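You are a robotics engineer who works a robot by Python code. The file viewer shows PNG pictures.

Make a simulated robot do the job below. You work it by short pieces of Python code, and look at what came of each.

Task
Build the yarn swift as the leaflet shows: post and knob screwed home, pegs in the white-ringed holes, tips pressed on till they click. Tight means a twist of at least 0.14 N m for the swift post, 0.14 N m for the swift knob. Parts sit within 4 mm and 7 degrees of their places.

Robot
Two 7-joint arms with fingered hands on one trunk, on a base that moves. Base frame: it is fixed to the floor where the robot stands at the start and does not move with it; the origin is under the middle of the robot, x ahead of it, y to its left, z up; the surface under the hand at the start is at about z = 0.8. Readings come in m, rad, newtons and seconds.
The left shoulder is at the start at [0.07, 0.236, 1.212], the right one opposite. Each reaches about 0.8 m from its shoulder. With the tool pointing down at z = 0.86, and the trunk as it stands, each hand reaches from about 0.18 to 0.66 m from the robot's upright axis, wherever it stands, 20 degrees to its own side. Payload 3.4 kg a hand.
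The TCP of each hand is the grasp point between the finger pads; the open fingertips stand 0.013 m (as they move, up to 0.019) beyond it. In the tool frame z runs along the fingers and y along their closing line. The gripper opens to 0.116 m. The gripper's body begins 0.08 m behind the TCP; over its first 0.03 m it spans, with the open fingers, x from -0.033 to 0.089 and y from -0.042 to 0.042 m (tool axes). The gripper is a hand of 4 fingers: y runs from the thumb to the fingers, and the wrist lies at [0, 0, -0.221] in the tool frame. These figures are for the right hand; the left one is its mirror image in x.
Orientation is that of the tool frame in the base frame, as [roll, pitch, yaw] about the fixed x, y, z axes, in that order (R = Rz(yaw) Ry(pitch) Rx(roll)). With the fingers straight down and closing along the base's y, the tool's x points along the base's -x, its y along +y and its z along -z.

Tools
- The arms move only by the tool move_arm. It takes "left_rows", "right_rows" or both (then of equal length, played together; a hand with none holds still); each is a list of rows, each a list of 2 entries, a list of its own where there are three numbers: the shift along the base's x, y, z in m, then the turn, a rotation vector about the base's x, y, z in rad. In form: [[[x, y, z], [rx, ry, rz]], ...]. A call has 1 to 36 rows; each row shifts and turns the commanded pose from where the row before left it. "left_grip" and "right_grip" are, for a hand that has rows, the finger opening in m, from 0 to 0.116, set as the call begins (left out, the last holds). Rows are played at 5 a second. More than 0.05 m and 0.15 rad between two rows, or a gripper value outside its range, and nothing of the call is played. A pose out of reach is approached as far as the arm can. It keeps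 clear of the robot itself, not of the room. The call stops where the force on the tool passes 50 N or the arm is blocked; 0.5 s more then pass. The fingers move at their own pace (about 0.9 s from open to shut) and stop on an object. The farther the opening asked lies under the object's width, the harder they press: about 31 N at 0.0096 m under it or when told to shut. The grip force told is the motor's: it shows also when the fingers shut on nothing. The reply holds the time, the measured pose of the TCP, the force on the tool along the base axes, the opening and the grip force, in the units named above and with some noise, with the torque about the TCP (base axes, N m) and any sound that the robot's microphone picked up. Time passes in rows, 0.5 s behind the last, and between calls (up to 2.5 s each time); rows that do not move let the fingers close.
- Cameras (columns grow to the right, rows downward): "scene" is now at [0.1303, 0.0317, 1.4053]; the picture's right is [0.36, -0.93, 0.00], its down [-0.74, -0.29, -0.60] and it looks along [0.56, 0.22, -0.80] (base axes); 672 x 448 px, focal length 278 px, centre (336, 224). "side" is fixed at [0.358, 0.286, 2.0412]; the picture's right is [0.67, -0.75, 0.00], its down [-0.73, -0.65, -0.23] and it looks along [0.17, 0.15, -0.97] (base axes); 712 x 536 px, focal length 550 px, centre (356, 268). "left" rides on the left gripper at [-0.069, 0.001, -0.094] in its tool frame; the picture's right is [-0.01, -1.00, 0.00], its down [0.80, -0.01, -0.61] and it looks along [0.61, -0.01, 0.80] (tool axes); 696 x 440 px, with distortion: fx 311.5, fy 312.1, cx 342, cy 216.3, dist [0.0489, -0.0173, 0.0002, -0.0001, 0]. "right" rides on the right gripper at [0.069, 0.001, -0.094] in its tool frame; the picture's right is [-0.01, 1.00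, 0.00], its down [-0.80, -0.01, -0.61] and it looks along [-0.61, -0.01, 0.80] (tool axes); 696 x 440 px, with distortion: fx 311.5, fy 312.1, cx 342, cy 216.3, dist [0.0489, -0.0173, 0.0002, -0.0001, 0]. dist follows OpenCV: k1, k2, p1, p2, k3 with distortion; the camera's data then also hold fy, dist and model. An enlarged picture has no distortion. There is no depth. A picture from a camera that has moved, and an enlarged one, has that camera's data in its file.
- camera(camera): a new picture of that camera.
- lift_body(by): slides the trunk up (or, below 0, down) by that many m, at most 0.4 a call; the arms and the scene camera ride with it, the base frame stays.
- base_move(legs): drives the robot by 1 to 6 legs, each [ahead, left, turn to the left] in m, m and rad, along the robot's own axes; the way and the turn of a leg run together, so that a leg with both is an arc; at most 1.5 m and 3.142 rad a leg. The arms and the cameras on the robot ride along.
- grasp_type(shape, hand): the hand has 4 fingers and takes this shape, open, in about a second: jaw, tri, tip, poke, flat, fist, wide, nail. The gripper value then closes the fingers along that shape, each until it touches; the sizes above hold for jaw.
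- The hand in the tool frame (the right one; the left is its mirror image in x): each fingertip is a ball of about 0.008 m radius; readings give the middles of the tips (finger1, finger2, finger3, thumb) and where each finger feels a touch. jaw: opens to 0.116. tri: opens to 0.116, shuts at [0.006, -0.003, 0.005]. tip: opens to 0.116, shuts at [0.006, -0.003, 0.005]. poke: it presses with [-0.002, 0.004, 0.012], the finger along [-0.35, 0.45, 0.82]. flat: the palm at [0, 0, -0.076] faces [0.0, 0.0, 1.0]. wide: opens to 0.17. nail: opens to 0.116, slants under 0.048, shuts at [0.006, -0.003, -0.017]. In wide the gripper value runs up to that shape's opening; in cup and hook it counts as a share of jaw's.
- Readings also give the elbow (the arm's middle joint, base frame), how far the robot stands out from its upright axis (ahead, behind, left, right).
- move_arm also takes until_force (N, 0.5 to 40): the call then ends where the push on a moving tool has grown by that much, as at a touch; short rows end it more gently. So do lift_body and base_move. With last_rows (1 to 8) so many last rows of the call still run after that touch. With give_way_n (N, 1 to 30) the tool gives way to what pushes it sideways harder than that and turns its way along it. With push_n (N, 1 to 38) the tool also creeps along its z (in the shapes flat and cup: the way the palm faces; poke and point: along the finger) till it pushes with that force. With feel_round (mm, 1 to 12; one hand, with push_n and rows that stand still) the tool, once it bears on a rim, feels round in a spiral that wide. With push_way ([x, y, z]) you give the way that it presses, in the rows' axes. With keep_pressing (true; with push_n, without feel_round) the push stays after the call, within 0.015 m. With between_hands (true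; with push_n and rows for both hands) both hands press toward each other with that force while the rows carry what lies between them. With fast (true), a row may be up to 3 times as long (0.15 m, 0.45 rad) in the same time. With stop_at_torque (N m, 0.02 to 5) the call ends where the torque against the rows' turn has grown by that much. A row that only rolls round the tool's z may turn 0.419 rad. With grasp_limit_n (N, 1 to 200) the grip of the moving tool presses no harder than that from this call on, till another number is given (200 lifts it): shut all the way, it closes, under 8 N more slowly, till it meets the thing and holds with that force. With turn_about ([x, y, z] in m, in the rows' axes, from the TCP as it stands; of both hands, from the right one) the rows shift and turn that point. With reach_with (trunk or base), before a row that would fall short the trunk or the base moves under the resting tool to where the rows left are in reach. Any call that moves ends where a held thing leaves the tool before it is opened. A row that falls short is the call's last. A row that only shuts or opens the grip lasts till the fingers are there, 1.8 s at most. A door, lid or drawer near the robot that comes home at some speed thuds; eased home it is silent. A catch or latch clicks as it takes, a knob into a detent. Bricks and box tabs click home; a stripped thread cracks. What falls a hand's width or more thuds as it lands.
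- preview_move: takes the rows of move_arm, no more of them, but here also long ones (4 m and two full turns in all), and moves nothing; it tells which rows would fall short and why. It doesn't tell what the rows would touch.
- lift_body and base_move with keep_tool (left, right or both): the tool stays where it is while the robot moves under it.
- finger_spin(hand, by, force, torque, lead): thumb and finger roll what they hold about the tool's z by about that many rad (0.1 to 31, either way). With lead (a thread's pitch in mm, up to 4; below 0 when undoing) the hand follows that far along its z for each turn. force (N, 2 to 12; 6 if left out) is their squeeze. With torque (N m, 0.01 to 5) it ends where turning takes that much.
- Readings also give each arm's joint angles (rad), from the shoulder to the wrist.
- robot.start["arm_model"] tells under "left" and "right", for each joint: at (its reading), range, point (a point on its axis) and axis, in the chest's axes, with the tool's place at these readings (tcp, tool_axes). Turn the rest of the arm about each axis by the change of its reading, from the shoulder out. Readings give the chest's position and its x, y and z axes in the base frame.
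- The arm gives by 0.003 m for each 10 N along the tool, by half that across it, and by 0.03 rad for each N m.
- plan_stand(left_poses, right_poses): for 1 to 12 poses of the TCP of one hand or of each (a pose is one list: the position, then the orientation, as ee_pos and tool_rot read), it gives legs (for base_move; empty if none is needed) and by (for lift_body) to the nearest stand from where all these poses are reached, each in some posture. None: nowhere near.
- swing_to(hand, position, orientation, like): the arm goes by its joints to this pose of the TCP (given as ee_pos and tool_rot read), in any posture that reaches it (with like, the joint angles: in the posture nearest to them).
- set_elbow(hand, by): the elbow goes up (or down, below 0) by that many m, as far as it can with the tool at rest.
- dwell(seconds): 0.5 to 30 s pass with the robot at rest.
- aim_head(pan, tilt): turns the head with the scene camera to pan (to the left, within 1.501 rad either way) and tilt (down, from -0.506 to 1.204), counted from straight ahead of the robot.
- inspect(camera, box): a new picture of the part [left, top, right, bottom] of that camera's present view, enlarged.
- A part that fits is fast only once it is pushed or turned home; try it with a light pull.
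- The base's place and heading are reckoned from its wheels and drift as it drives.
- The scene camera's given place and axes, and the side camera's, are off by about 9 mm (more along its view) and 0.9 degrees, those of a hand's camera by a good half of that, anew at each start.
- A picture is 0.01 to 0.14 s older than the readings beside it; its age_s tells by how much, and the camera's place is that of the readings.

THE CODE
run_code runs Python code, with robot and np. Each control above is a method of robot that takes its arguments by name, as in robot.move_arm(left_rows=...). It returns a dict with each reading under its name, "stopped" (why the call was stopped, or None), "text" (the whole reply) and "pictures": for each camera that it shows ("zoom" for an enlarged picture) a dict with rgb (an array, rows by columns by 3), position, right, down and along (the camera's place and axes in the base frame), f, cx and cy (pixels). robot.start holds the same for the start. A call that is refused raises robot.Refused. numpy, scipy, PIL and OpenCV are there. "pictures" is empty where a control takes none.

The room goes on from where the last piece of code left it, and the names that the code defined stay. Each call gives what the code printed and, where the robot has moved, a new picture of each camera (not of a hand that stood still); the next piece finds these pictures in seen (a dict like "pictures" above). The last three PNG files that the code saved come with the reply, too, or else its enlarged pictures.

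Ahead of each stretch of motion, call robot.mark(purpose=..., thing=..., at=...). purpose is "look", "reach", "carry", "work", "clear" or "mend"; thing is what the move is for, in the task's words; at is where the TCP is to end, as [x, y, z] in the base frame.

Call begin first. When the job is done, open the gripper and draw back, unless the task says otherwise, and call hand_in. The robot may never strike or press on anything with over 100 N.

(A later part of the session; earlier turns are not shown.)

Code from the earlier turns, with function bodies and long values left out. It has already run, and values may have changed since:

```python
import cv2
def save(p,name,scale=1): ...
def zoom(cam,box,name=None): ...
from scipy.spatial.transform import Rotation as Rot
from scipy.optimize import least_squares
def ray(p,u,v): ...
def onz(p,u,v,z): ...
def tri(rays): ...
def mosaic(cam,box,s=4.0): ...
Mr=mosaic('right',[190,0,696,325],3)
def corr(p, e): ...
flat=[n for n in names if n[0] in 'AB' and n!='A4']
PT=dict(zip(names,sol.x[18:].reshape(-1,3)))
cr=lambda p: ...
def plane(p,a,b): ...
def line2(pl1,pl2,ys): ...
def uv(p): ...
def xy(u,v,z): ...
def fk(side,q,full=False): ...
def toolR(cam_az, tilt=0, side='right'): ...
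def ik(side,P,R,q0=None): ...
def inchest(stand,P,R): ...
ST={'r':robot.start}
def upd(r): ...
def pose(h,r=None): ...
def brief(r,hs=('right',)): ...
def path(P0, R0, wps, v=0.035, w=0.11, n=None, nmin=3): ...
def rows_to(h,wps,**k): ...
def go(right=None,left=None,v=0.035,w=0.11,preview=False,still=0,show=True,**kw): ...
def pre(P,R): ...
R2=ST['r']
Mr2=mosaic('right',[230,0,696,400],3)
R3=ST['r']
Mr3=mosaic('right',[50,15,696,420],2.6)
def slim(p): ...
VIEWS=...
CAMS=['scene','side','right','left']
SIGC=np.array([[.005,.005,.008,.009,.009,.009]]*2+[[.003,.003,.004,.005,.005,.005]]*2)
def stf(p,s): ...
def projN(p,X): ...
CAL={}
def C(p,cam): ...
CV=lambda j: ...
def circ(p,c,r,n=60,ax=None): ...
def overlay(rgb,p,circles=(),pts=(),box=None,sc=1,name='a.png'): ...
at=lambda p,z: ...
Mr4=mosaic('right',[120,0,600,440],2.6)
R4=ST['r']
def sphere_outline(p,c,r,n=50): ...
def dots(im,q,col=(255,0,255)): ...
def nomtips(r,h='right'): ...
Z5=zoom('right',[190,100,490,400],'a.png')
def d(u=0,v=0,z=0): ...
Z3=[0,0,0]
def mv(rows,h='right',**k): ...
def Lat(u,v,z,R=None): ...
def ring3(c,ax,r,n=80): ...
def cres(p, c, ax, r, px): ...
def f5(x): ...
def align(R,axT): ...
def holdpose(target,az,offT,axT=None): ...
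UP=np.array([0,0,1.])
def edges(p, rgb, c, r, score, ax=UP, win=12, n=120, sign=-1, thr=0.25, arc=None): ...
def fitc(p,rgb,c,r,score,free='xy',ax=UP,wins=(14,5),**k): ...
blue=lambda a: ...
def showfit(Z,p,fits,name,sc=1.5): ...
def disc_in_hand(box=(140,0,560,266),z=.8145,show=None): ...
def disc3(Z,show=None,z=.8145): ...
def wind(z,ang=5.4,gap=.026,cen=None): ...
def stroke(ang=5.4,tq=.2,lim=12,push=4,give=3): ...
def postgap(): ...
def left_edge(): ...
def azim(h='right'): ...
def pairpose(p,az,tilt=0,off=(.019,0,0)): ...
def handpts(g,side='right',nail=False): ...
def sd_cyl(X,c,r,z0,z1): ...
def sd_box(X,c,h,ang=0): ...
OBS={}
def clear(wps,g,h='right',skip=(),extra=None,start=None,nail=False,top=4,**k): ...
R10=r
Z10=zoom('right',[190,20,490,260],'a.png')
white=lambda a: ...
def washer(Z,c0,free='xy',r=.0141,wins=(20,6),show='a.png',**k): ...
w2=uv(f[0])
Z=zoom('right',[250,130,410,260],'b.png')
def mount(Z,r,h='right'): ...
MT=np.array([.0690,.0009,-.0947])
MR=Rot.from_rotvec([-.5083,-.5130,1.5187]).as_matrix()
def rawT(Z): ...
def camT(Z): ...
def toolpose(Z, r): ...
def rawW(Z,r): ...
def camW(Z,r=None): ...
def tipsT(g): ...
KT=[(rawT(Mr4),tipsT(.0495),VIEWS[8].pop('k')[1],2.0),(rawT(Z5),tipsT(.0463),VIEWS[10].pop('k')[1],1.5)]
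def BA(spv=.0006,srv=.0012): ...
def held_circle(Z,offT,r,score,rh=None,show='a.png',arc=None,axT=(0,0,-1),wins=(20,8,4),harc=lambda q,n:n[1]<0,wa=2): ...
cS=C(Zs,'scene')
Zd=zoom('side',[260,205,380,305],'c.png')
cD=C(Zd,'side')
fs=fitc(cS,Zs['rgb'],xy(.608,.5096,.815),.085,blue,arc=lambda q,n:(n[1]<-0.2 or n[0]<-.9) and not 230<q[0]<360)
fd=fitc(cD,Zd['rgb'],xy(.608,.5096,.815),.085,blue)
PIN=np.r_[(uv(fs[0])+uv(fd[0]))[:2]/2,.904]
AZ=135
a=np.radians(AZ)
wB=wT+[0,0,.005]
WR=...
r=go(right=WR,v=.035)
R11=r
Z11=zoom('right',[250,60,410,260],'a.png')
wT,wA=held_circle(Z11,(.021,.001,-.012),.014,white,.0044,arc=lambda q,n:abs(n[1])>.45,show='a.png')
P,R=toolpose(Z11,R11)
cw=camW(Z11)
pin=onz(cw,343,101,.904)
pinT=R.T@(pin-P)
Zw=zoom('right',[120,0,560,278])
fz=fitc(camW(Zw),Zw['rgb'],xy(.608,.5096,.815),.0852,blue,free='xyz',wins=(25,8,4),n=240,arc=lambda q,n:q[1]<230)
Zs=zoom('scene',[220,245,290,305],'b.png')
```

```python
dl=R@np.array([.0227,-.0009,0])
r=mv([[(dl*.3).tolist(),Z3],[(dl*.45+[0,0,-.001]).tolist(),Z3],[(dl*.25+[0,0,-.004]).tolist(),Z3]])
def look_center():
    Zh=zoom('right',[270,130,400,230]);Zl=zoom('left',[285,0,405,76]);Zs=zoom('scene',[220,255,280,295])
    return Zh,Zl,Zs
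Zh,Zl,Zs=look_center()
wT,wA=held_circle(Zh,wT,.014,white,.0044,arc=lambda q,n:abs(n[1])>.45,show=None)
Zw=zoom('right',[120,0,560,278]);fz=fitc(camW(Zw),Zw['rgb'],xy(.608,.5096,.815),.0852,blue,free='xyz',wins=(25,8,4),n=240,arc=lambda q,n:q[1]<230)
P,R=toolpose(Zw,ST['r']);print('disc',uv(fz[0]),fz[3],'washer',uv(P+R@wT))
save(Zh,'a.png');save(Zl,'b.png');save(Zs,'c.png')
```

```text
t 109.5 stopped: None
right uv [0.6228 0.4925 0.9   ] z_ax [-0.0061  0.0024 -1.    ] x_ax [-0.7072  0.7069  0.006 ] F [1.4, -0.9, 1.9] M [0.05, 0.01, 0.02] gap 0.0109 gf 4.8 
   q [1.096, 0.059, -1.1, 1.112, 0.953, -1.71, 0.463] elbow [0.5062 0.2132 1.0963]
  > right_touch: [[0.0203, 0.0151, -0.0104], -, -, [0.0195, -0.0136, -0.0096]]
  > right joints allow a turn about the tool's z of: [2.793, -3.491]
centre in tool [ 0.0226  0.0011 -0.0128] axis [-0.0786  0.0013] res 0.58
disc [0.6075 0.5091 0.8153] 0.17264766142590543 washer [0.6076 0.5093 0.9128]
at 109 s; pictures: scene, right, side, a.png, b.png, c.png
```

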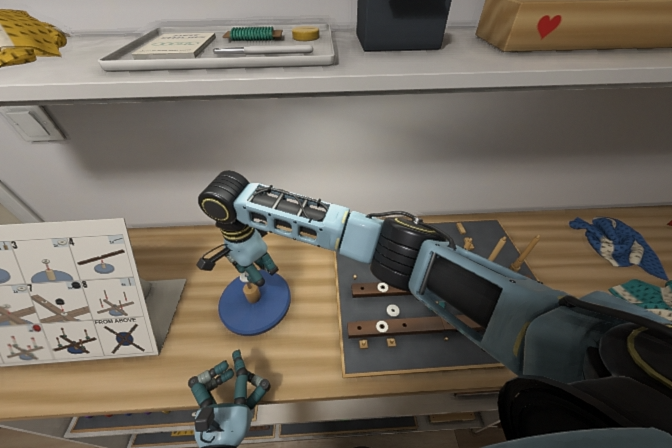

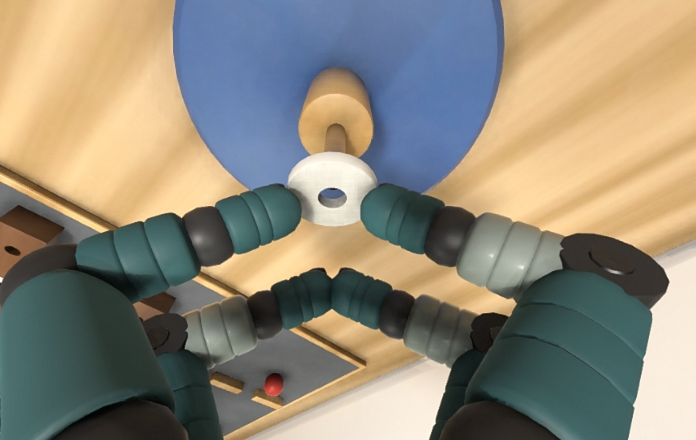

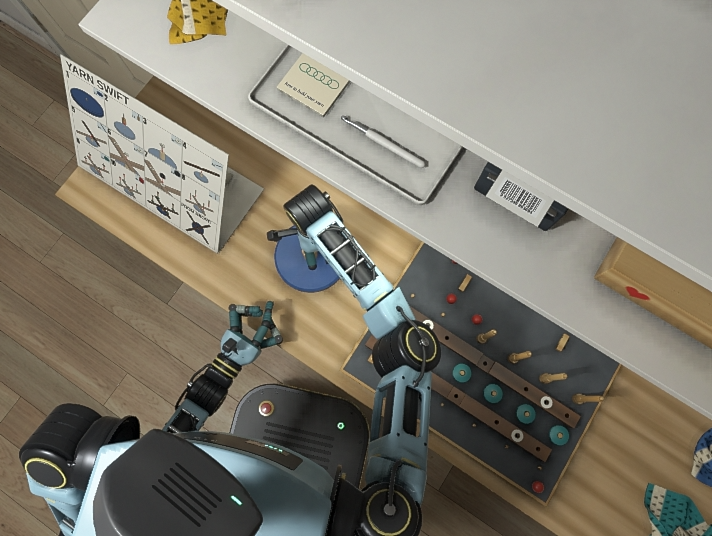

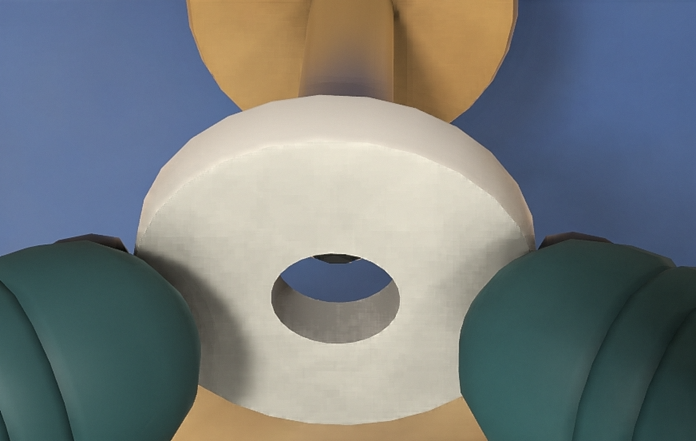

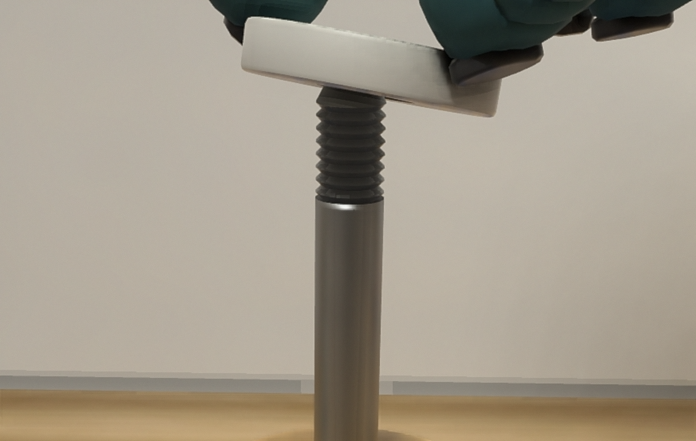

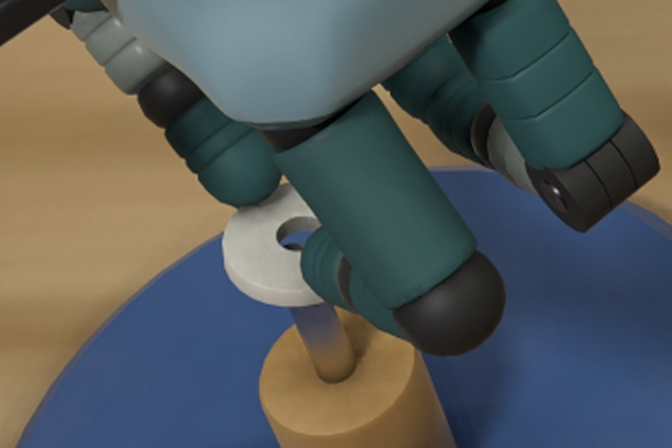

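```python
P,R=pose('right');dl=R@np.array([.003,0,0])
r=mv([[(dl*.3+[0,0,.0015]).tolist(),Z3],[(dl*.7).tolist(),Z3],[d(0,0,-.002),Z3],[d(0,0,-.002),Z3]])
Zh,Zl,Zs=look_center();save(Zh,'a.png');save(Zl,'b.png');save(Zs,'c.png')
```

```text
t 110.6 stopped: None
right uv [0.6205 0.4951 0.896 ] z_ax [-0.0054  0.0003 -1.    ] x_ax [-0.7073  0.7069  0.004 ] F [0.0, 0.2, -0.2] M [-0.01, 0.01, -0.03] gap 0.0109 gf 4.9 
   q [1.091, 0.051, -1.103, 1.107, 0.948, -1.705, 0.464] elbow [0.5008 0.2123 1.0936]
  > right_touch: [[0.0197, 0.015, -0.0102], -, -, [0.019, -0.0126, -0.0102]]
  > right joints allow a turn about the tool's z of: [2.793, -3.491]
at 111 s; pictures: scene, right, side, a.png, b.png, c.png
```

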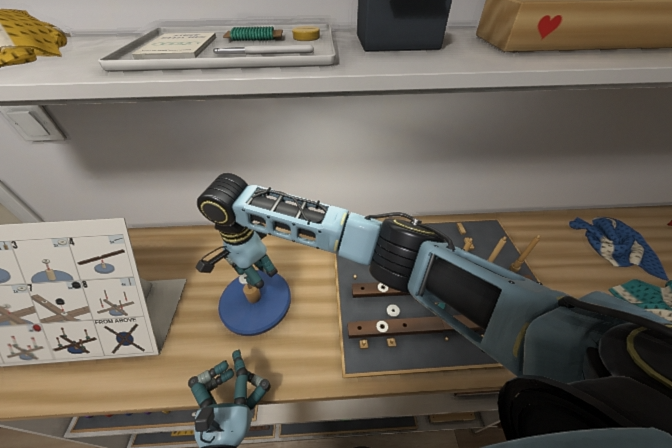

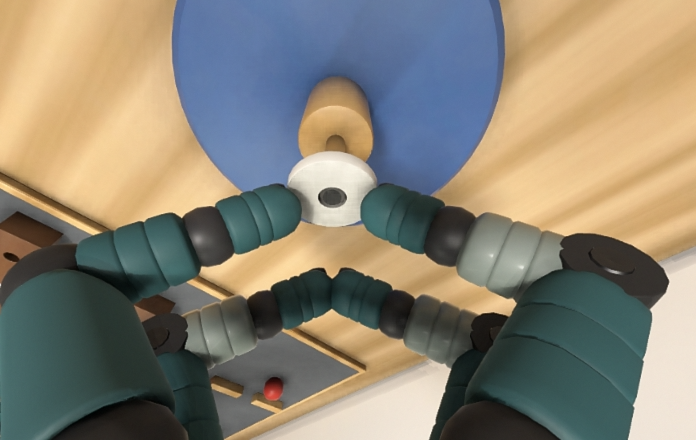

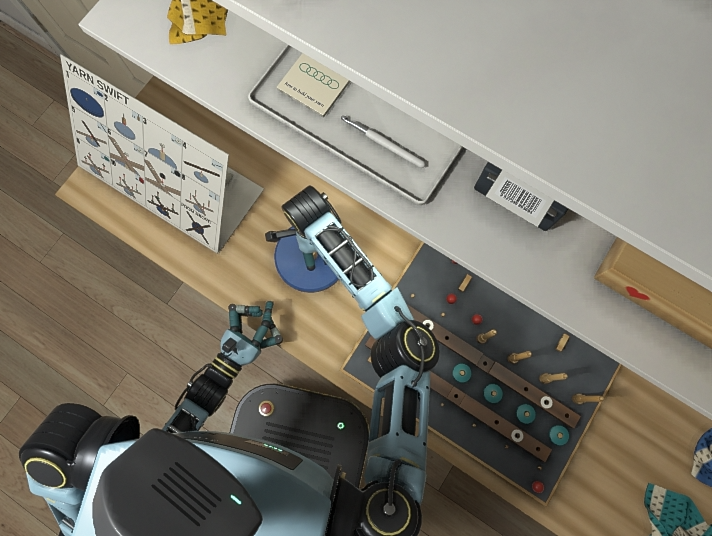

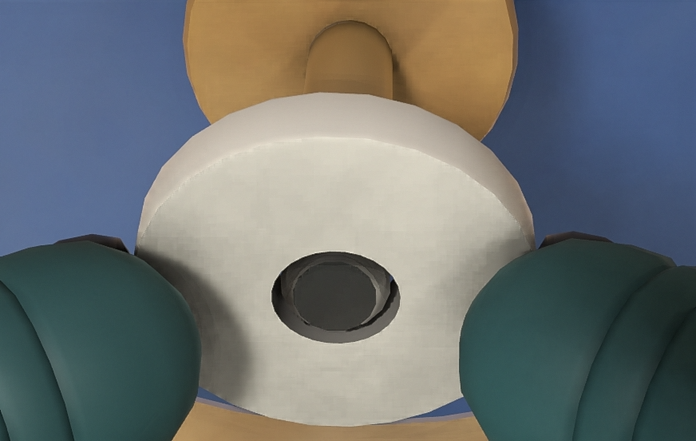

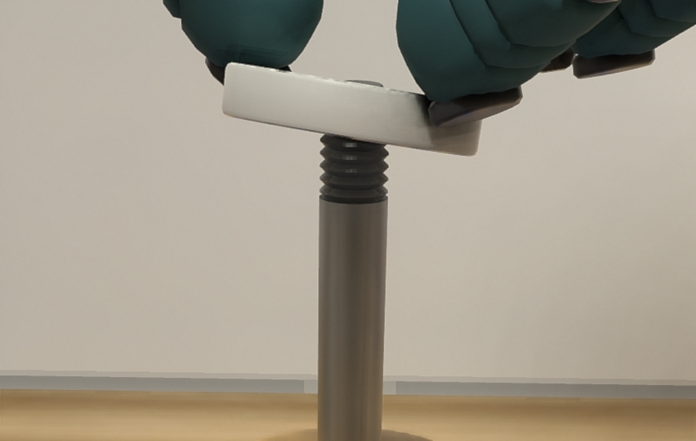

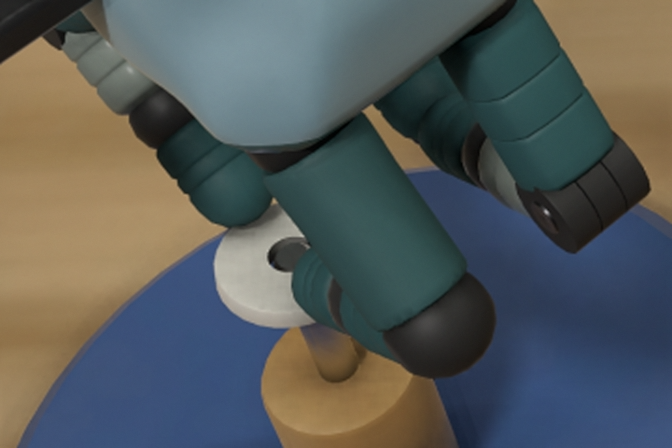

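```python
r=mv([[d(0,0,-.005),Z3]]*7,until_force=3)
Zl=zoom('left',[275,20,415,110],'a.png')
```

```text
t 112.5 stopped: None
right uv [0.6201 0.4953 0.8628] z_ax [-0.0054  0.0003 -1.    ] x_ax [-0.7073  0.7069  0.004 ] F [-0.1, -0.1, 0.4] M [-0.03, 0.03, -0.01] gap 0.0104 gf 4.9 
   q [1.047, 0.037, -1.127, 1.049, 0.916, -1.632, 0.44] elbow [0.4953 0.2141 1.085 ]
  > right_touch: [[0.019, 0.0149, -0.0103], -, -, [0.0181, -0.0138, -0.0088]]
  > right joints allow a turn about the tool's z of: [2.793, -3.491]
at 112 s; pictures: scene, right, side, a.png
```

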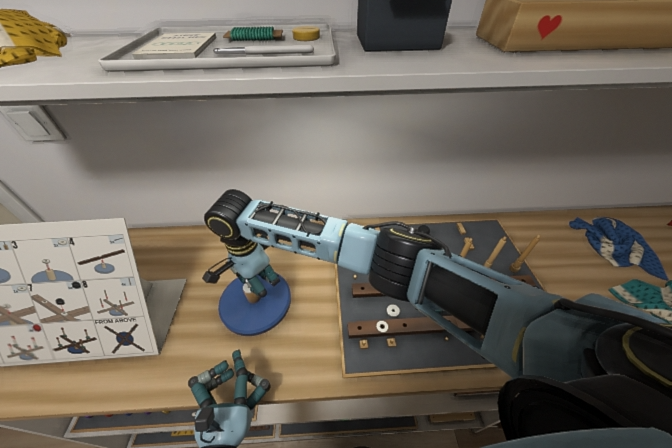

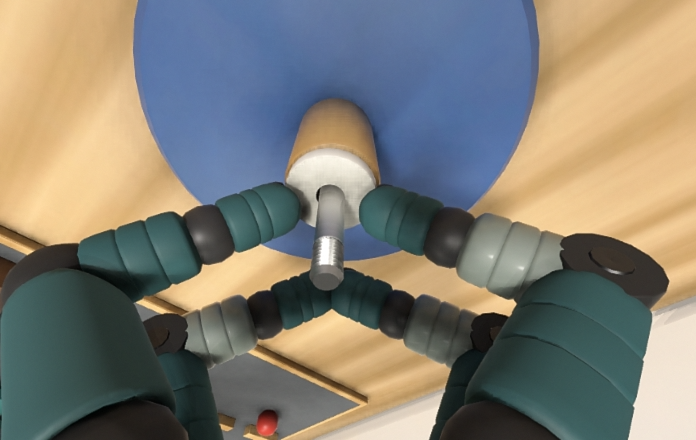

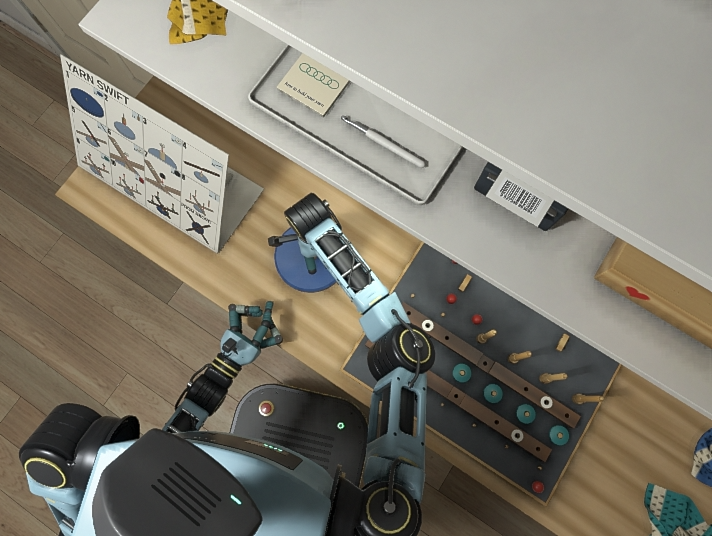

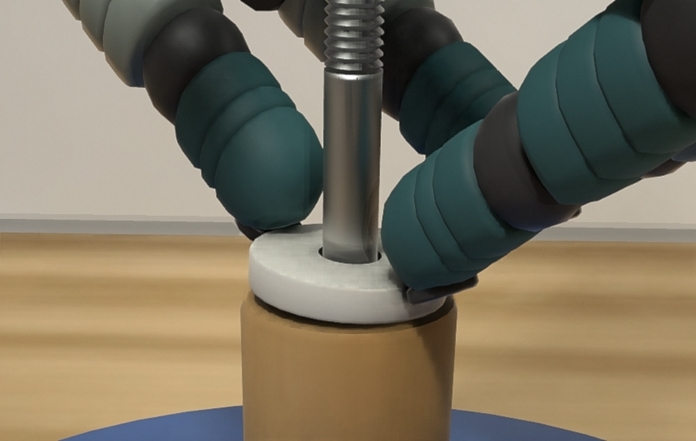

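```python
robot.mark(purpose="clear",thing="washer",at=xy(.62,.495,.93).round(3).tolist())
r=upd(robot.grasp_type(shape='jaw',hand='right'));brief(r)
del OBS['post'];OBS['post']=('c',(.608,.5095),.0155,.8,.872);OBS['pin']=('c',(.608,.5095),.004,.8,.908)
A1,A4,A7=[uv(PT[n]) for n in('A1','A4','A7')];dA=(A1-A7)/np.linalg.norm(A1-A7);azA=np.degrees(np.arctan2(dA[1],dA[0]));gA=(A1+A7)/2+.085*dA;print(azA,gA)
WR=[(xy(.622,.485,.925),toolR(132)),(xy(.617,.30,.925),toolR(105)),(xy(gA[0],gA[1]+.005,.862),toolR(azA))]
clear(WR,.06,v=.04);clear([(xy(gA[0],gA[1],.8235),toolR(azA))],.042,start=WR[-1],top=7)
robot.mark(purpose="reach",thing="lower arm",at=xy(gA[0],gA[1],.8235).round(3).tolist())
r=go(right=WR,v=.04,right_grip=.042);R12=r
Z12=zoom('right',[200,0,470,400],'a.png');Zl=zoom('left',[275,0,415,110],'b.png')
```

```text
t 113.4 stopped: None
right uv [0.62   0.4954 0.8623] z_ax [-0.0054  0.0003 -1.    ] x_ax [-0.7073  0.7069  0.004 ] F [0.8, 0.1, 0.1] M [0.01, 0.03, -0.01] gap 0.1119 gf 0.1 
   q [1.047, 0.037, -1.127, 1.049, 0.916, -1.63, 0.44] elbow [0.4953 0.2141 1.085 ]
89.3157955805656 [0.6132 0.1335 0.8251]
13 rows; [('post', 13, 'tip', 1), ('P1', 18, 'body', 13), ('pin', 22, 'tip', 3), ('T3', 30, 'tip', 13)]
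4 rows; [('tray', 5, 'tip', 4), ('A', 5, 'tip', 3), ('G1', 8, 'tip', 4), ('bench', 11, 'tip', 4), ('P1', 11, 'body', 4), ('cupP1', 13, 'finger', 4), ('T3', 14, 'finger', 4)]
t 117.3 stopped: None
right uv [0.6143 0.1376 0.8611] z_ax [-0.0026 -0.002  -1.    ] x_ax [ 0.0114  0.9999 -0.002 ] F [0.1, -0.2, -0.5] M [0.03, 0.03, 0.0] gap 0.0407 gf 0.0 
   q [0.571, 1.271, -0.866, 1.988, 1.227, -1.433, 1.009] elbow [ 0.4265 -0.0984  1.137 ]
  > right joints allow a turn about the tool's z of: [1.92, -4.014]
at 117 s; pictures: scene, right, side, a.png, b.png
```

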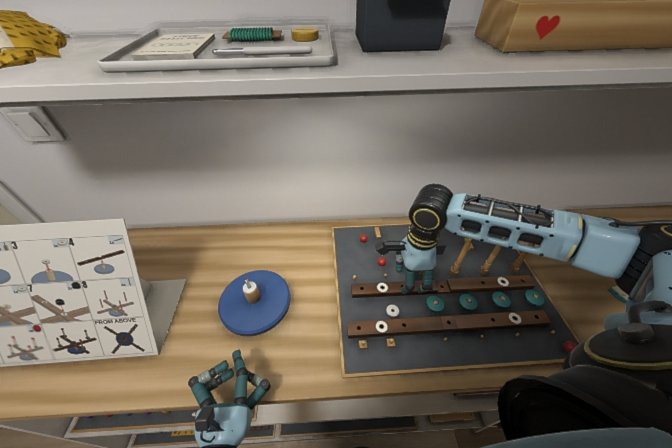

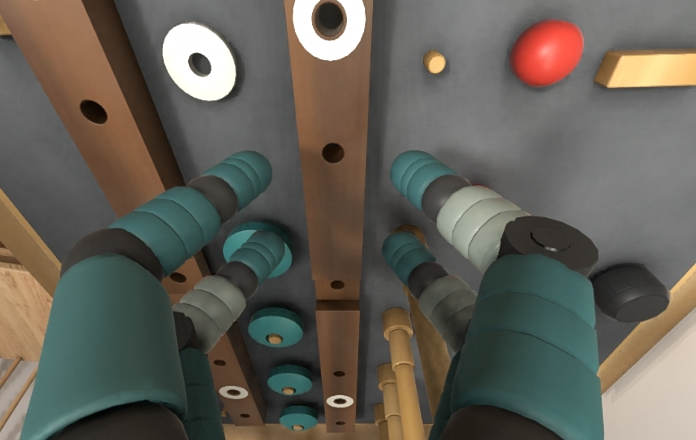

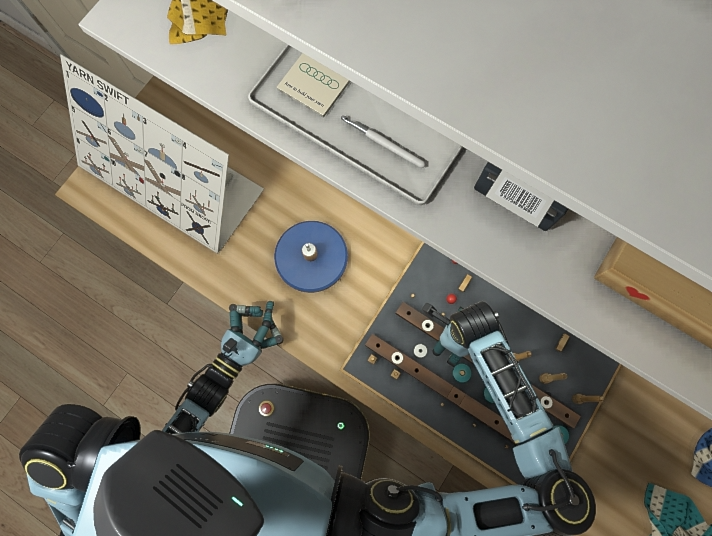

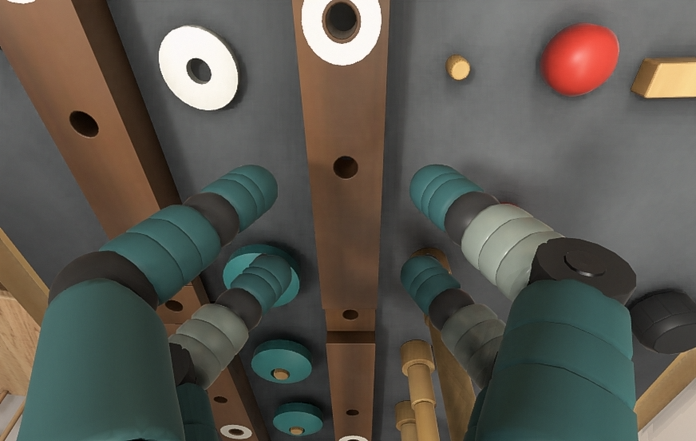

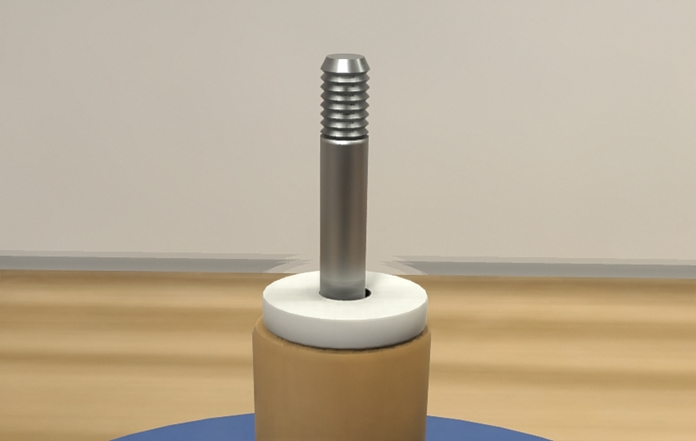

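```python
cw=camW(Z12);P,R=toolpose(Z12,R12)
for n,px in(('A2',(342,19.5)),('A3',(345.5,167)),('A4',(350.5,314)),('A5',(353,412.5)),('W1',(198.5,69.5))):
    X=onz(cw,*px,PT[n][2]);print(n,uv(X),uv(PT[n]),R.T@(X-P))
Zs=zoom('scene',[220,262,290,312],'a.png');Zd=zoom('side',[280,225,340,270],'b.png');ML=mosaic('left',[220,0,696,230],3);save(ML,'c.png')
```

```text
A2 [0.6144 0.1992 0.8252] [0.6139 0.1986 0.8252] [ 0.0618 -0.0002  0.0367]
A3 [0.6136 0.1488 0.8252] [0.6133 0.1486 0.8252] [ 0.0114 -0.0005  0.0369]
A4 [0.6124 0.0486 0.8158] [0.6122 0.0485 0.8158] [-0.0887 -0.0005  0.0463]
A5 [ 0.6114 -0.0524  0.8251] [ 0.611  -0.0515  0.8251] [-0.1897 -0.0003  0.0373]
W1 [0.5594 0.1831 0.8121] [0.5593 0.1823 0.8121] [ 0.0451 -0.0549  0.0501]
at 117 s; pictures: a.png, b.png, c.png
```

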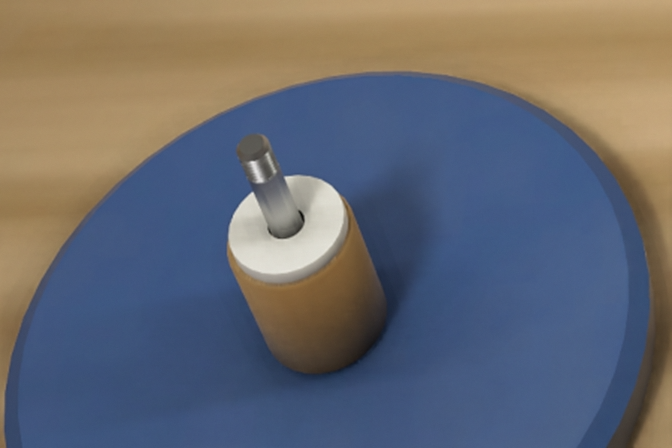

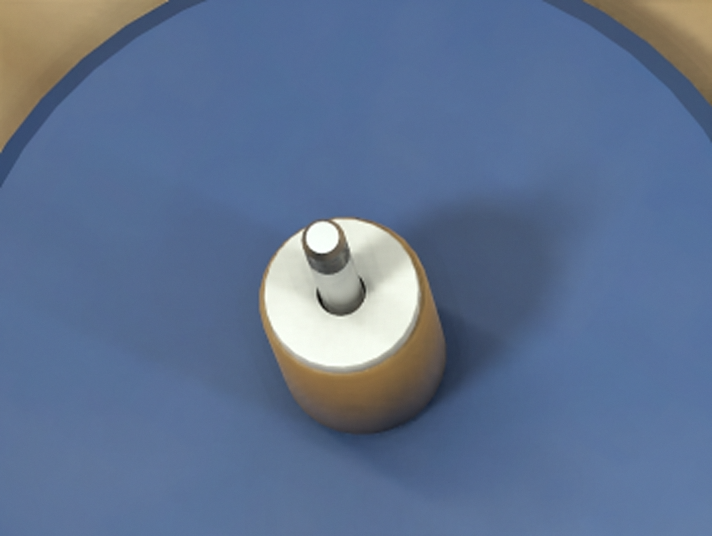

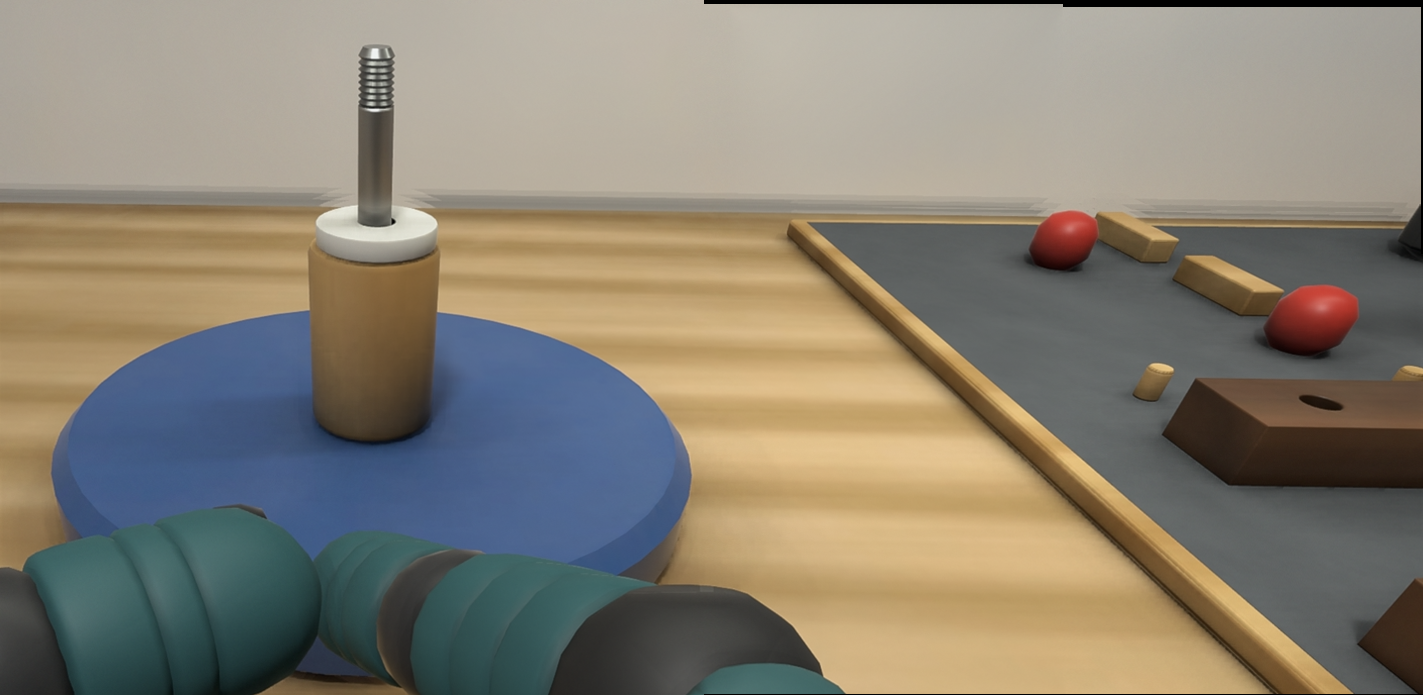

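```python
cS,cD=C(Zs,'scene'),C(Zd,'side')
pt,e=tri([ray(cS,253,147.5),ray(cD,322.5,237)]);print('pin top',uv(pt),e)
wt,e=tri([ray(cS,288,224.5),ray(cD,342.5,291.5)]);print('washer top',uv(wt),e)
obsL=[(pt,(377,46.5)),(wt,(377,222.5)),(PT['c2'],(807,222)),(PT['T1'],(1064,240)),(PT['T2'],(1311,319.5)),(PT['t1'],(1160.5,367.5)),(PT['A1'],(1321,402))]
def fL(e):
    c=corr(ML,e);return np.r_[((projN(c,np.array([a for a,b in obsL]))-np.array([b for a,b in obsL]))/1.5).ravel(),e/SIGC[3],cres(c,at(pt,.815),UP,.085,[(52,468),(691,475)])/1.5]
s=least_squares(fL,np.zeros(6),x_scale=.001);print(s.x*1000,np.round(s.fun,1));CAL['E'][3]=s.x;EL=s.x.copy()
robot.mark(purpose="reach",thing="lower arm",at=xy(gA[0],gA[1],.8235).round(3).tolist())
P,R=pose('right');dl=R@np.array([-.0037,-.0005,0])+[0,0,-.0382]
r=mv([[(dl*k).tolist(),Z3] for k in(.2,.35,.3,.15)])
r=mv([[Z3,Z3]]*4,right_grip=0.0,grasp_limit_n=30);print(r['right_fingertips']);R13=r
Z13=zoom('right',[200,0,470,440],'a.png')
```

```text
pin top [0.6087 0.5097 0.9032] [0.0003, 0.0003]
washer top [0.6082 0.5089 0.8691] [0.0002, 0.0002]
[-2.8914  1.2102  9.8649 -3.0865  2.9205 -2.761 ] [ 0.8  2.7  0.8 -2.3  0.2  0.2  0.1 -0.2 -0.5  0.5  0.5 -0.   0.6 -1.1 -1.   0.4  2.5 -0.6  0.6 -0.6 -1.2  1.4]
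t 118.6 stopped: None
right uv [0.6137 0.1341 0.8246] z_ax [-0.0026 -0.002  -1.    ] x_ax [ 0.0114  0.9999 -0.002 ] F [0.4, -1.1, 0.4] M [-0.02, 0.0, 0.06] gap 0.0407 gf 0.1 
   q [0.518, 1.232, -0.904, 1.923, 1.164, -1.356, 0.99] elbow [ 0.4265 -0.0928  1.1246]
  > right joints allow a turn about the tool's z of: [3.142, -4.014]
t 120.4 stopped: None
right uv [0.6134 0.1339 0.8241] z_ax [-0.0026 -0.003  -1.    ] x_ax [ 0.0114  0.9999 -0.003 ] F [0.4, -0.1, -0.2] M [0.0, 0.02, 0.05] gap 0.0253 gf 29.5 
   q [0.52, 1.23, -0.904, 1.922, 1.161, -1.356, 0.991] elbow [ 0.4248 -0.0919  1.122 ]
  > left_mean force: [-0.19, 0.11, 0.04]
  > right_mean force: [-0.1, -0.04, -0.09]
  > right_touch: [[0.0192, 0.0177, 0.0038], [-0.0191, 0.0175, 0.0039], [-0.0196, -0.0133, 0.004], [0.0184, -0.0123, 0.004]]
  > right joints allow a turn about the tool's z of: [3.142, -4.014]
[[0.0191, 0.0207, 0.0046], [-0.0189, 0.0206, 0.0035], [-0.0183, -0.0175, 0.0037], [0.0188, -0.0178, 0.0035]]
at 120 s; pictures: scene, right, side, a.png
```

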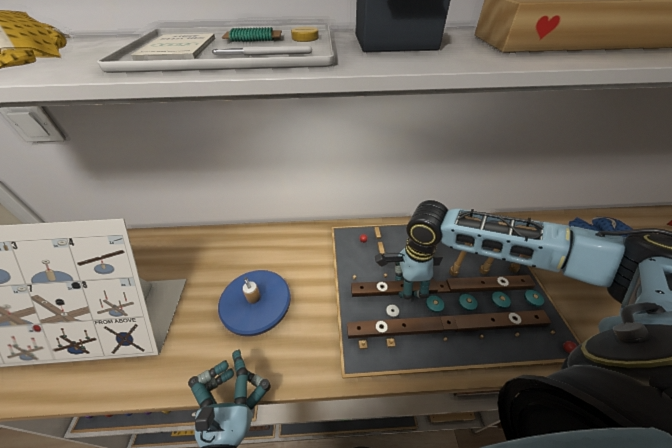

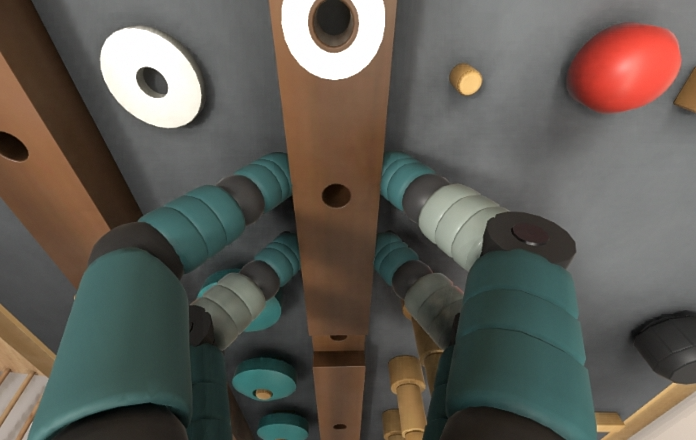

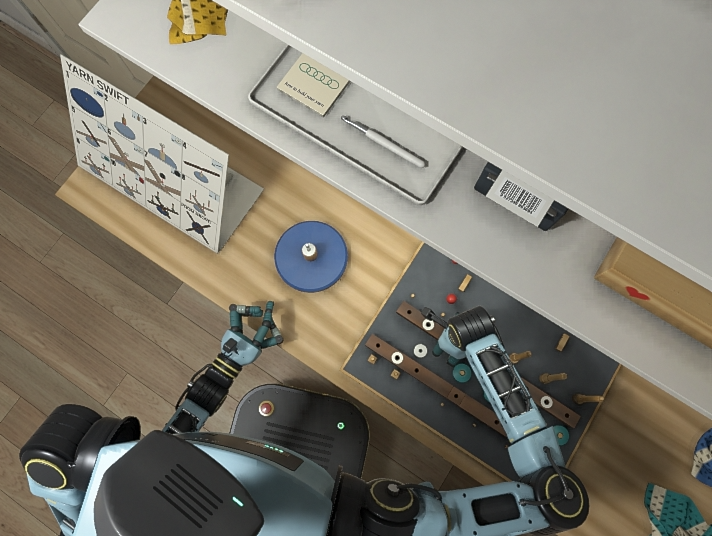

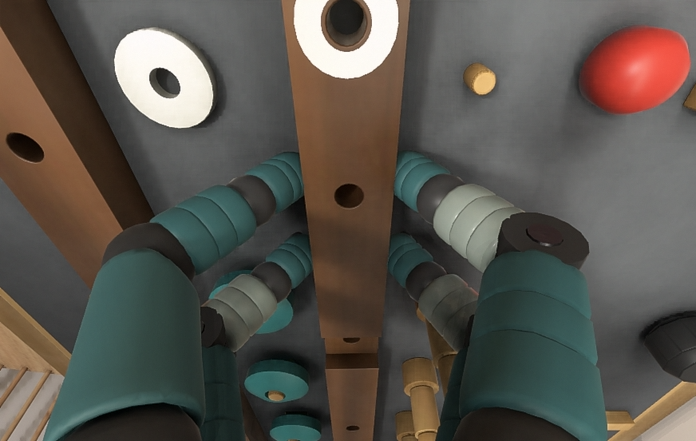

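```python
cT=camT(Z13)
def onzT(c,px,z): o,dd=ray(c,*px);return o+dd*(z-o[2])/dd[2]
for px in((345.5,21),(349,196),(353,428)):print(onzT(cT,px,-.001))
armP=np.array([[x,y,z,.009] for x in np.arange(-.297,.13,.012) for y in(-.006,.006) for z in(.008,)])
PIN=np.array([.608,.5095,.907]);hT=np.array([-.085,.0015,.017]);AZ=135
P,R=pose('right');u0=uv(P)
WR=[(xy(u0[0]-.002,u0[1]+.004,.855),toolR(azA)),(xy(.595,.26,.925),toolR(azA)),(xy(.57,.44,.94),toolR(97)),holdpose((PIN[0],PIN[1],PIN[2]+.010),AZ,hT)]
clear(WR,.026,extra=armP,skip=('A','tray','bench'),v=.035,w=.1,top=7)
r=go(right=WR,v=.035,w=.1,preview=True)
```

```text
[ 0.0647  0.0021 -0.001 ]
[ 0.0135  0.0018 -0.001 ]
[-0.1884  0.0005 -0.001 ]
19 rows; [('G4', 8, 'held', 1), ('G3', 8, 'held', 1), ('pin', 9, 'held', 19), ('G2', 10, 'held', 1), ('G1', 10, 'held', 1), ('P1', 12, 'body', 1), ('cupP1', 17, 'finger', 1)]
19 every row is in reach
right fingertips at the last pose, as now bent (base frame): [[0.451, 0.674, 0.929], [0.481, 0.652, 0.929], [0.458, 0.62, 0.929], [0.428, 0.643, 0.929]]
at 120 s; pictures: scene, side
```

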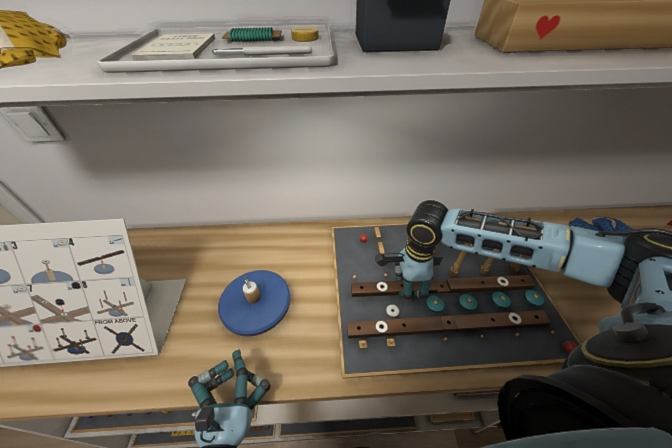

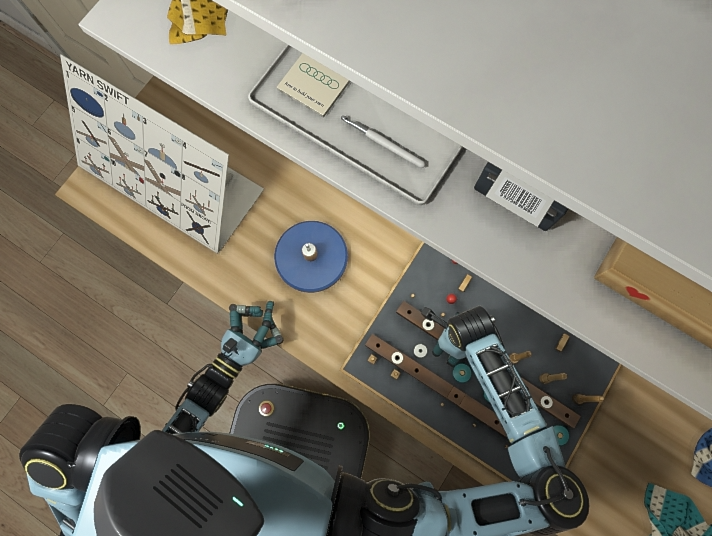

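```python
robot.mark(purpose="carry",thing="lower arm",at=holdpose((PIN[0],PIN[1],.87),AZ,hT)[0].round(3).tolist())
r=mv([[d(0,0,.006),Z3],[d(-.001,.001,.012),Z3],[d(-.001,.003,.013),Z3]])
Z14=zoom('right',[200,0,470,440],'a.png')
```

```text
t 121.6 stopped: None
right uv [0.6117 0.1384 0.8553] z_ax [-0.0036  0.001  -1.    ] x_ax [0.0124 0.9999 0.001 ] F [0.5, 0.2, -2.2] M [0.14, 0.01, -0.03] gap 0.0256 gf 30.1 
   q [0.55, 1.265, -0.867, 1.986, 1.213, -1.415, 1.012] elbow [ 0.4271 -0.0963  1.1338]
  > right_touch: [[0.0197, 0.0174, 0.0034], [-0.0195, 0.0171, 0.0039], [-0.0184, -0.0129, 0.0044], [0.019, -0.0134, 0.0033]]
  > right joints allow a turn about the tool's z of: [1.92, -4.014]
at 122 s; pictures: scene, right, side, a.png
```

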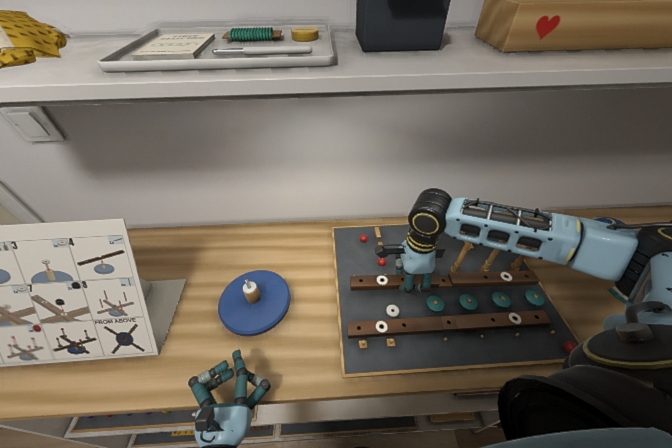

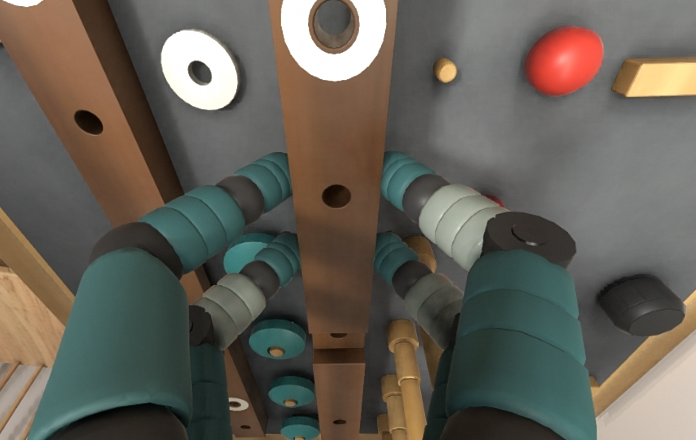

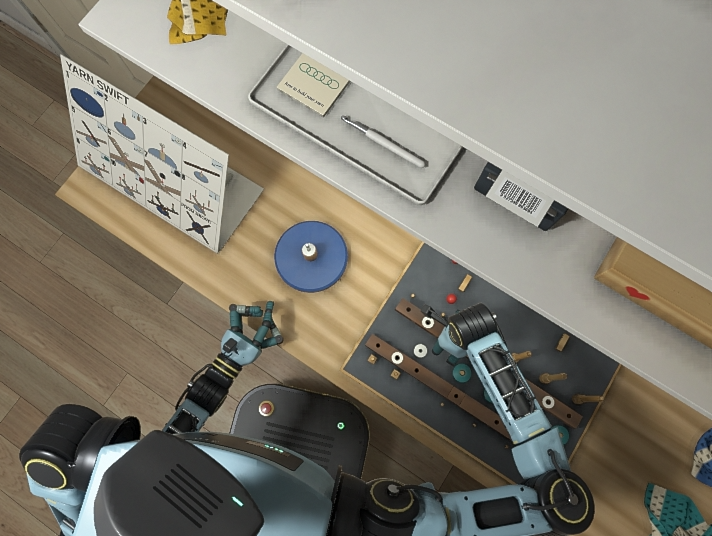

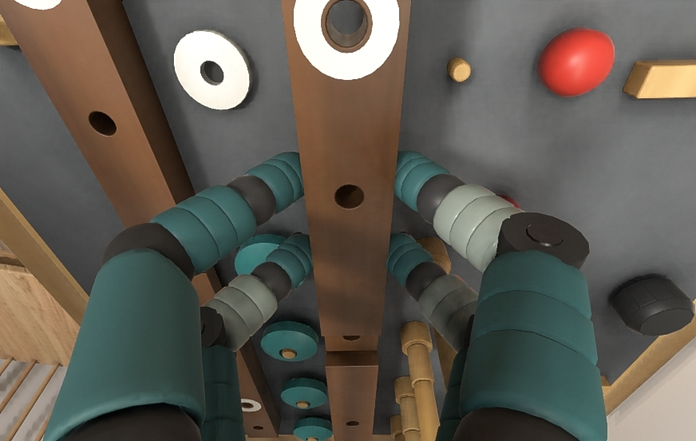

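```python
def armfit(Z,obs,x0=(-.086,.0015,.0,0.015,0.005)):
    # obs: list of (s along arm from the centre hole, pixel) on the top face; returns centre (top level), direction
    c=camT(Z)
    def un(x):
        e=np.array([1,x[4],-x[3]]);return x[:3],e/np.linalg.norm(e)
    def f(x):
        o,e=un(x);return np.concatenate([(projN(c,np.array([o+e*s]))[0]-px) for s,px in obs])
    s=least_squares(f,x0,x_scale=.001);print('arm in tool',s.x,np.round(s.fun,1));return un(s.x)
armfit(Z13,[(.15,(345.5,21)),(.1,(349,196)),(-.1,(353,428))])
o,e=armfit(Z14,[(.15,(346,22)),(.1,(349,196.5)),(-.1,(352.5,423.5))])
upT=np.array([e[2],0,-e[0]]);upT/=np.linalg.norm(upT);hT=o-upT*.018;print(hT,upT)
WR=[(xy(.595,.26,.925),toolR(azA)),(xy(.57,.44,.945),toolR(97)),holdpose((PIN[0],PIN[1],PIN[2]+.010),AZ,hT,upT)]
r=go(right=WR,v=.035,w=.1);R15=r
Z15=zoom('right',[200,0,470,440],'a.png');Zl=zoom('left',[230,0,460,145],'b.png');Zs=zoom('scene',[210,245,300,305],'c.png')
```

```text
arm in tool [-0.0851  0.0012 -0.0026  0.0049  0.0063] [ 0.1 -0.  -0.2  0.   0.1 -0. ]
arm in tool [-0.0852  0.001  -0.0013  0.0201  0.0085] [ 0.1 -0.  -0.1  0.   0.1 -0. ]
[-0.0848  0.001   0.0167] [-0.0201  0.     -0.9998]
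t 126.4 stopped: None
right uv [0.5472 0.568  0.9315] z_ax [ 0.0237 -0.0173 -0.9996] x_ax [-0.7063  0.7074 -0.029 ] F [0.3, 0.1, -1.7] M [0.09, 0.1, 0.02] gap 0.0256 gf 30.0 
   q [1.272, -0.155, -1.337, 1.028, 1.148, -1.662, 0.7] elbow [0.4882 0.2724 1.1408]
  > right_touch: [[0.0186, 0.0173, 0.0042], [-0.0188, 0.0161, 0.0038], [-0.0194, -0.0139, 0.0035], [0.0198, -0.0131, 0.0041]]
  > right joints allow a turn about the tool's z of: [2.443, -3.665]
at 126 s; pictures: scene, right, side, a.png, b.png, c.png
```

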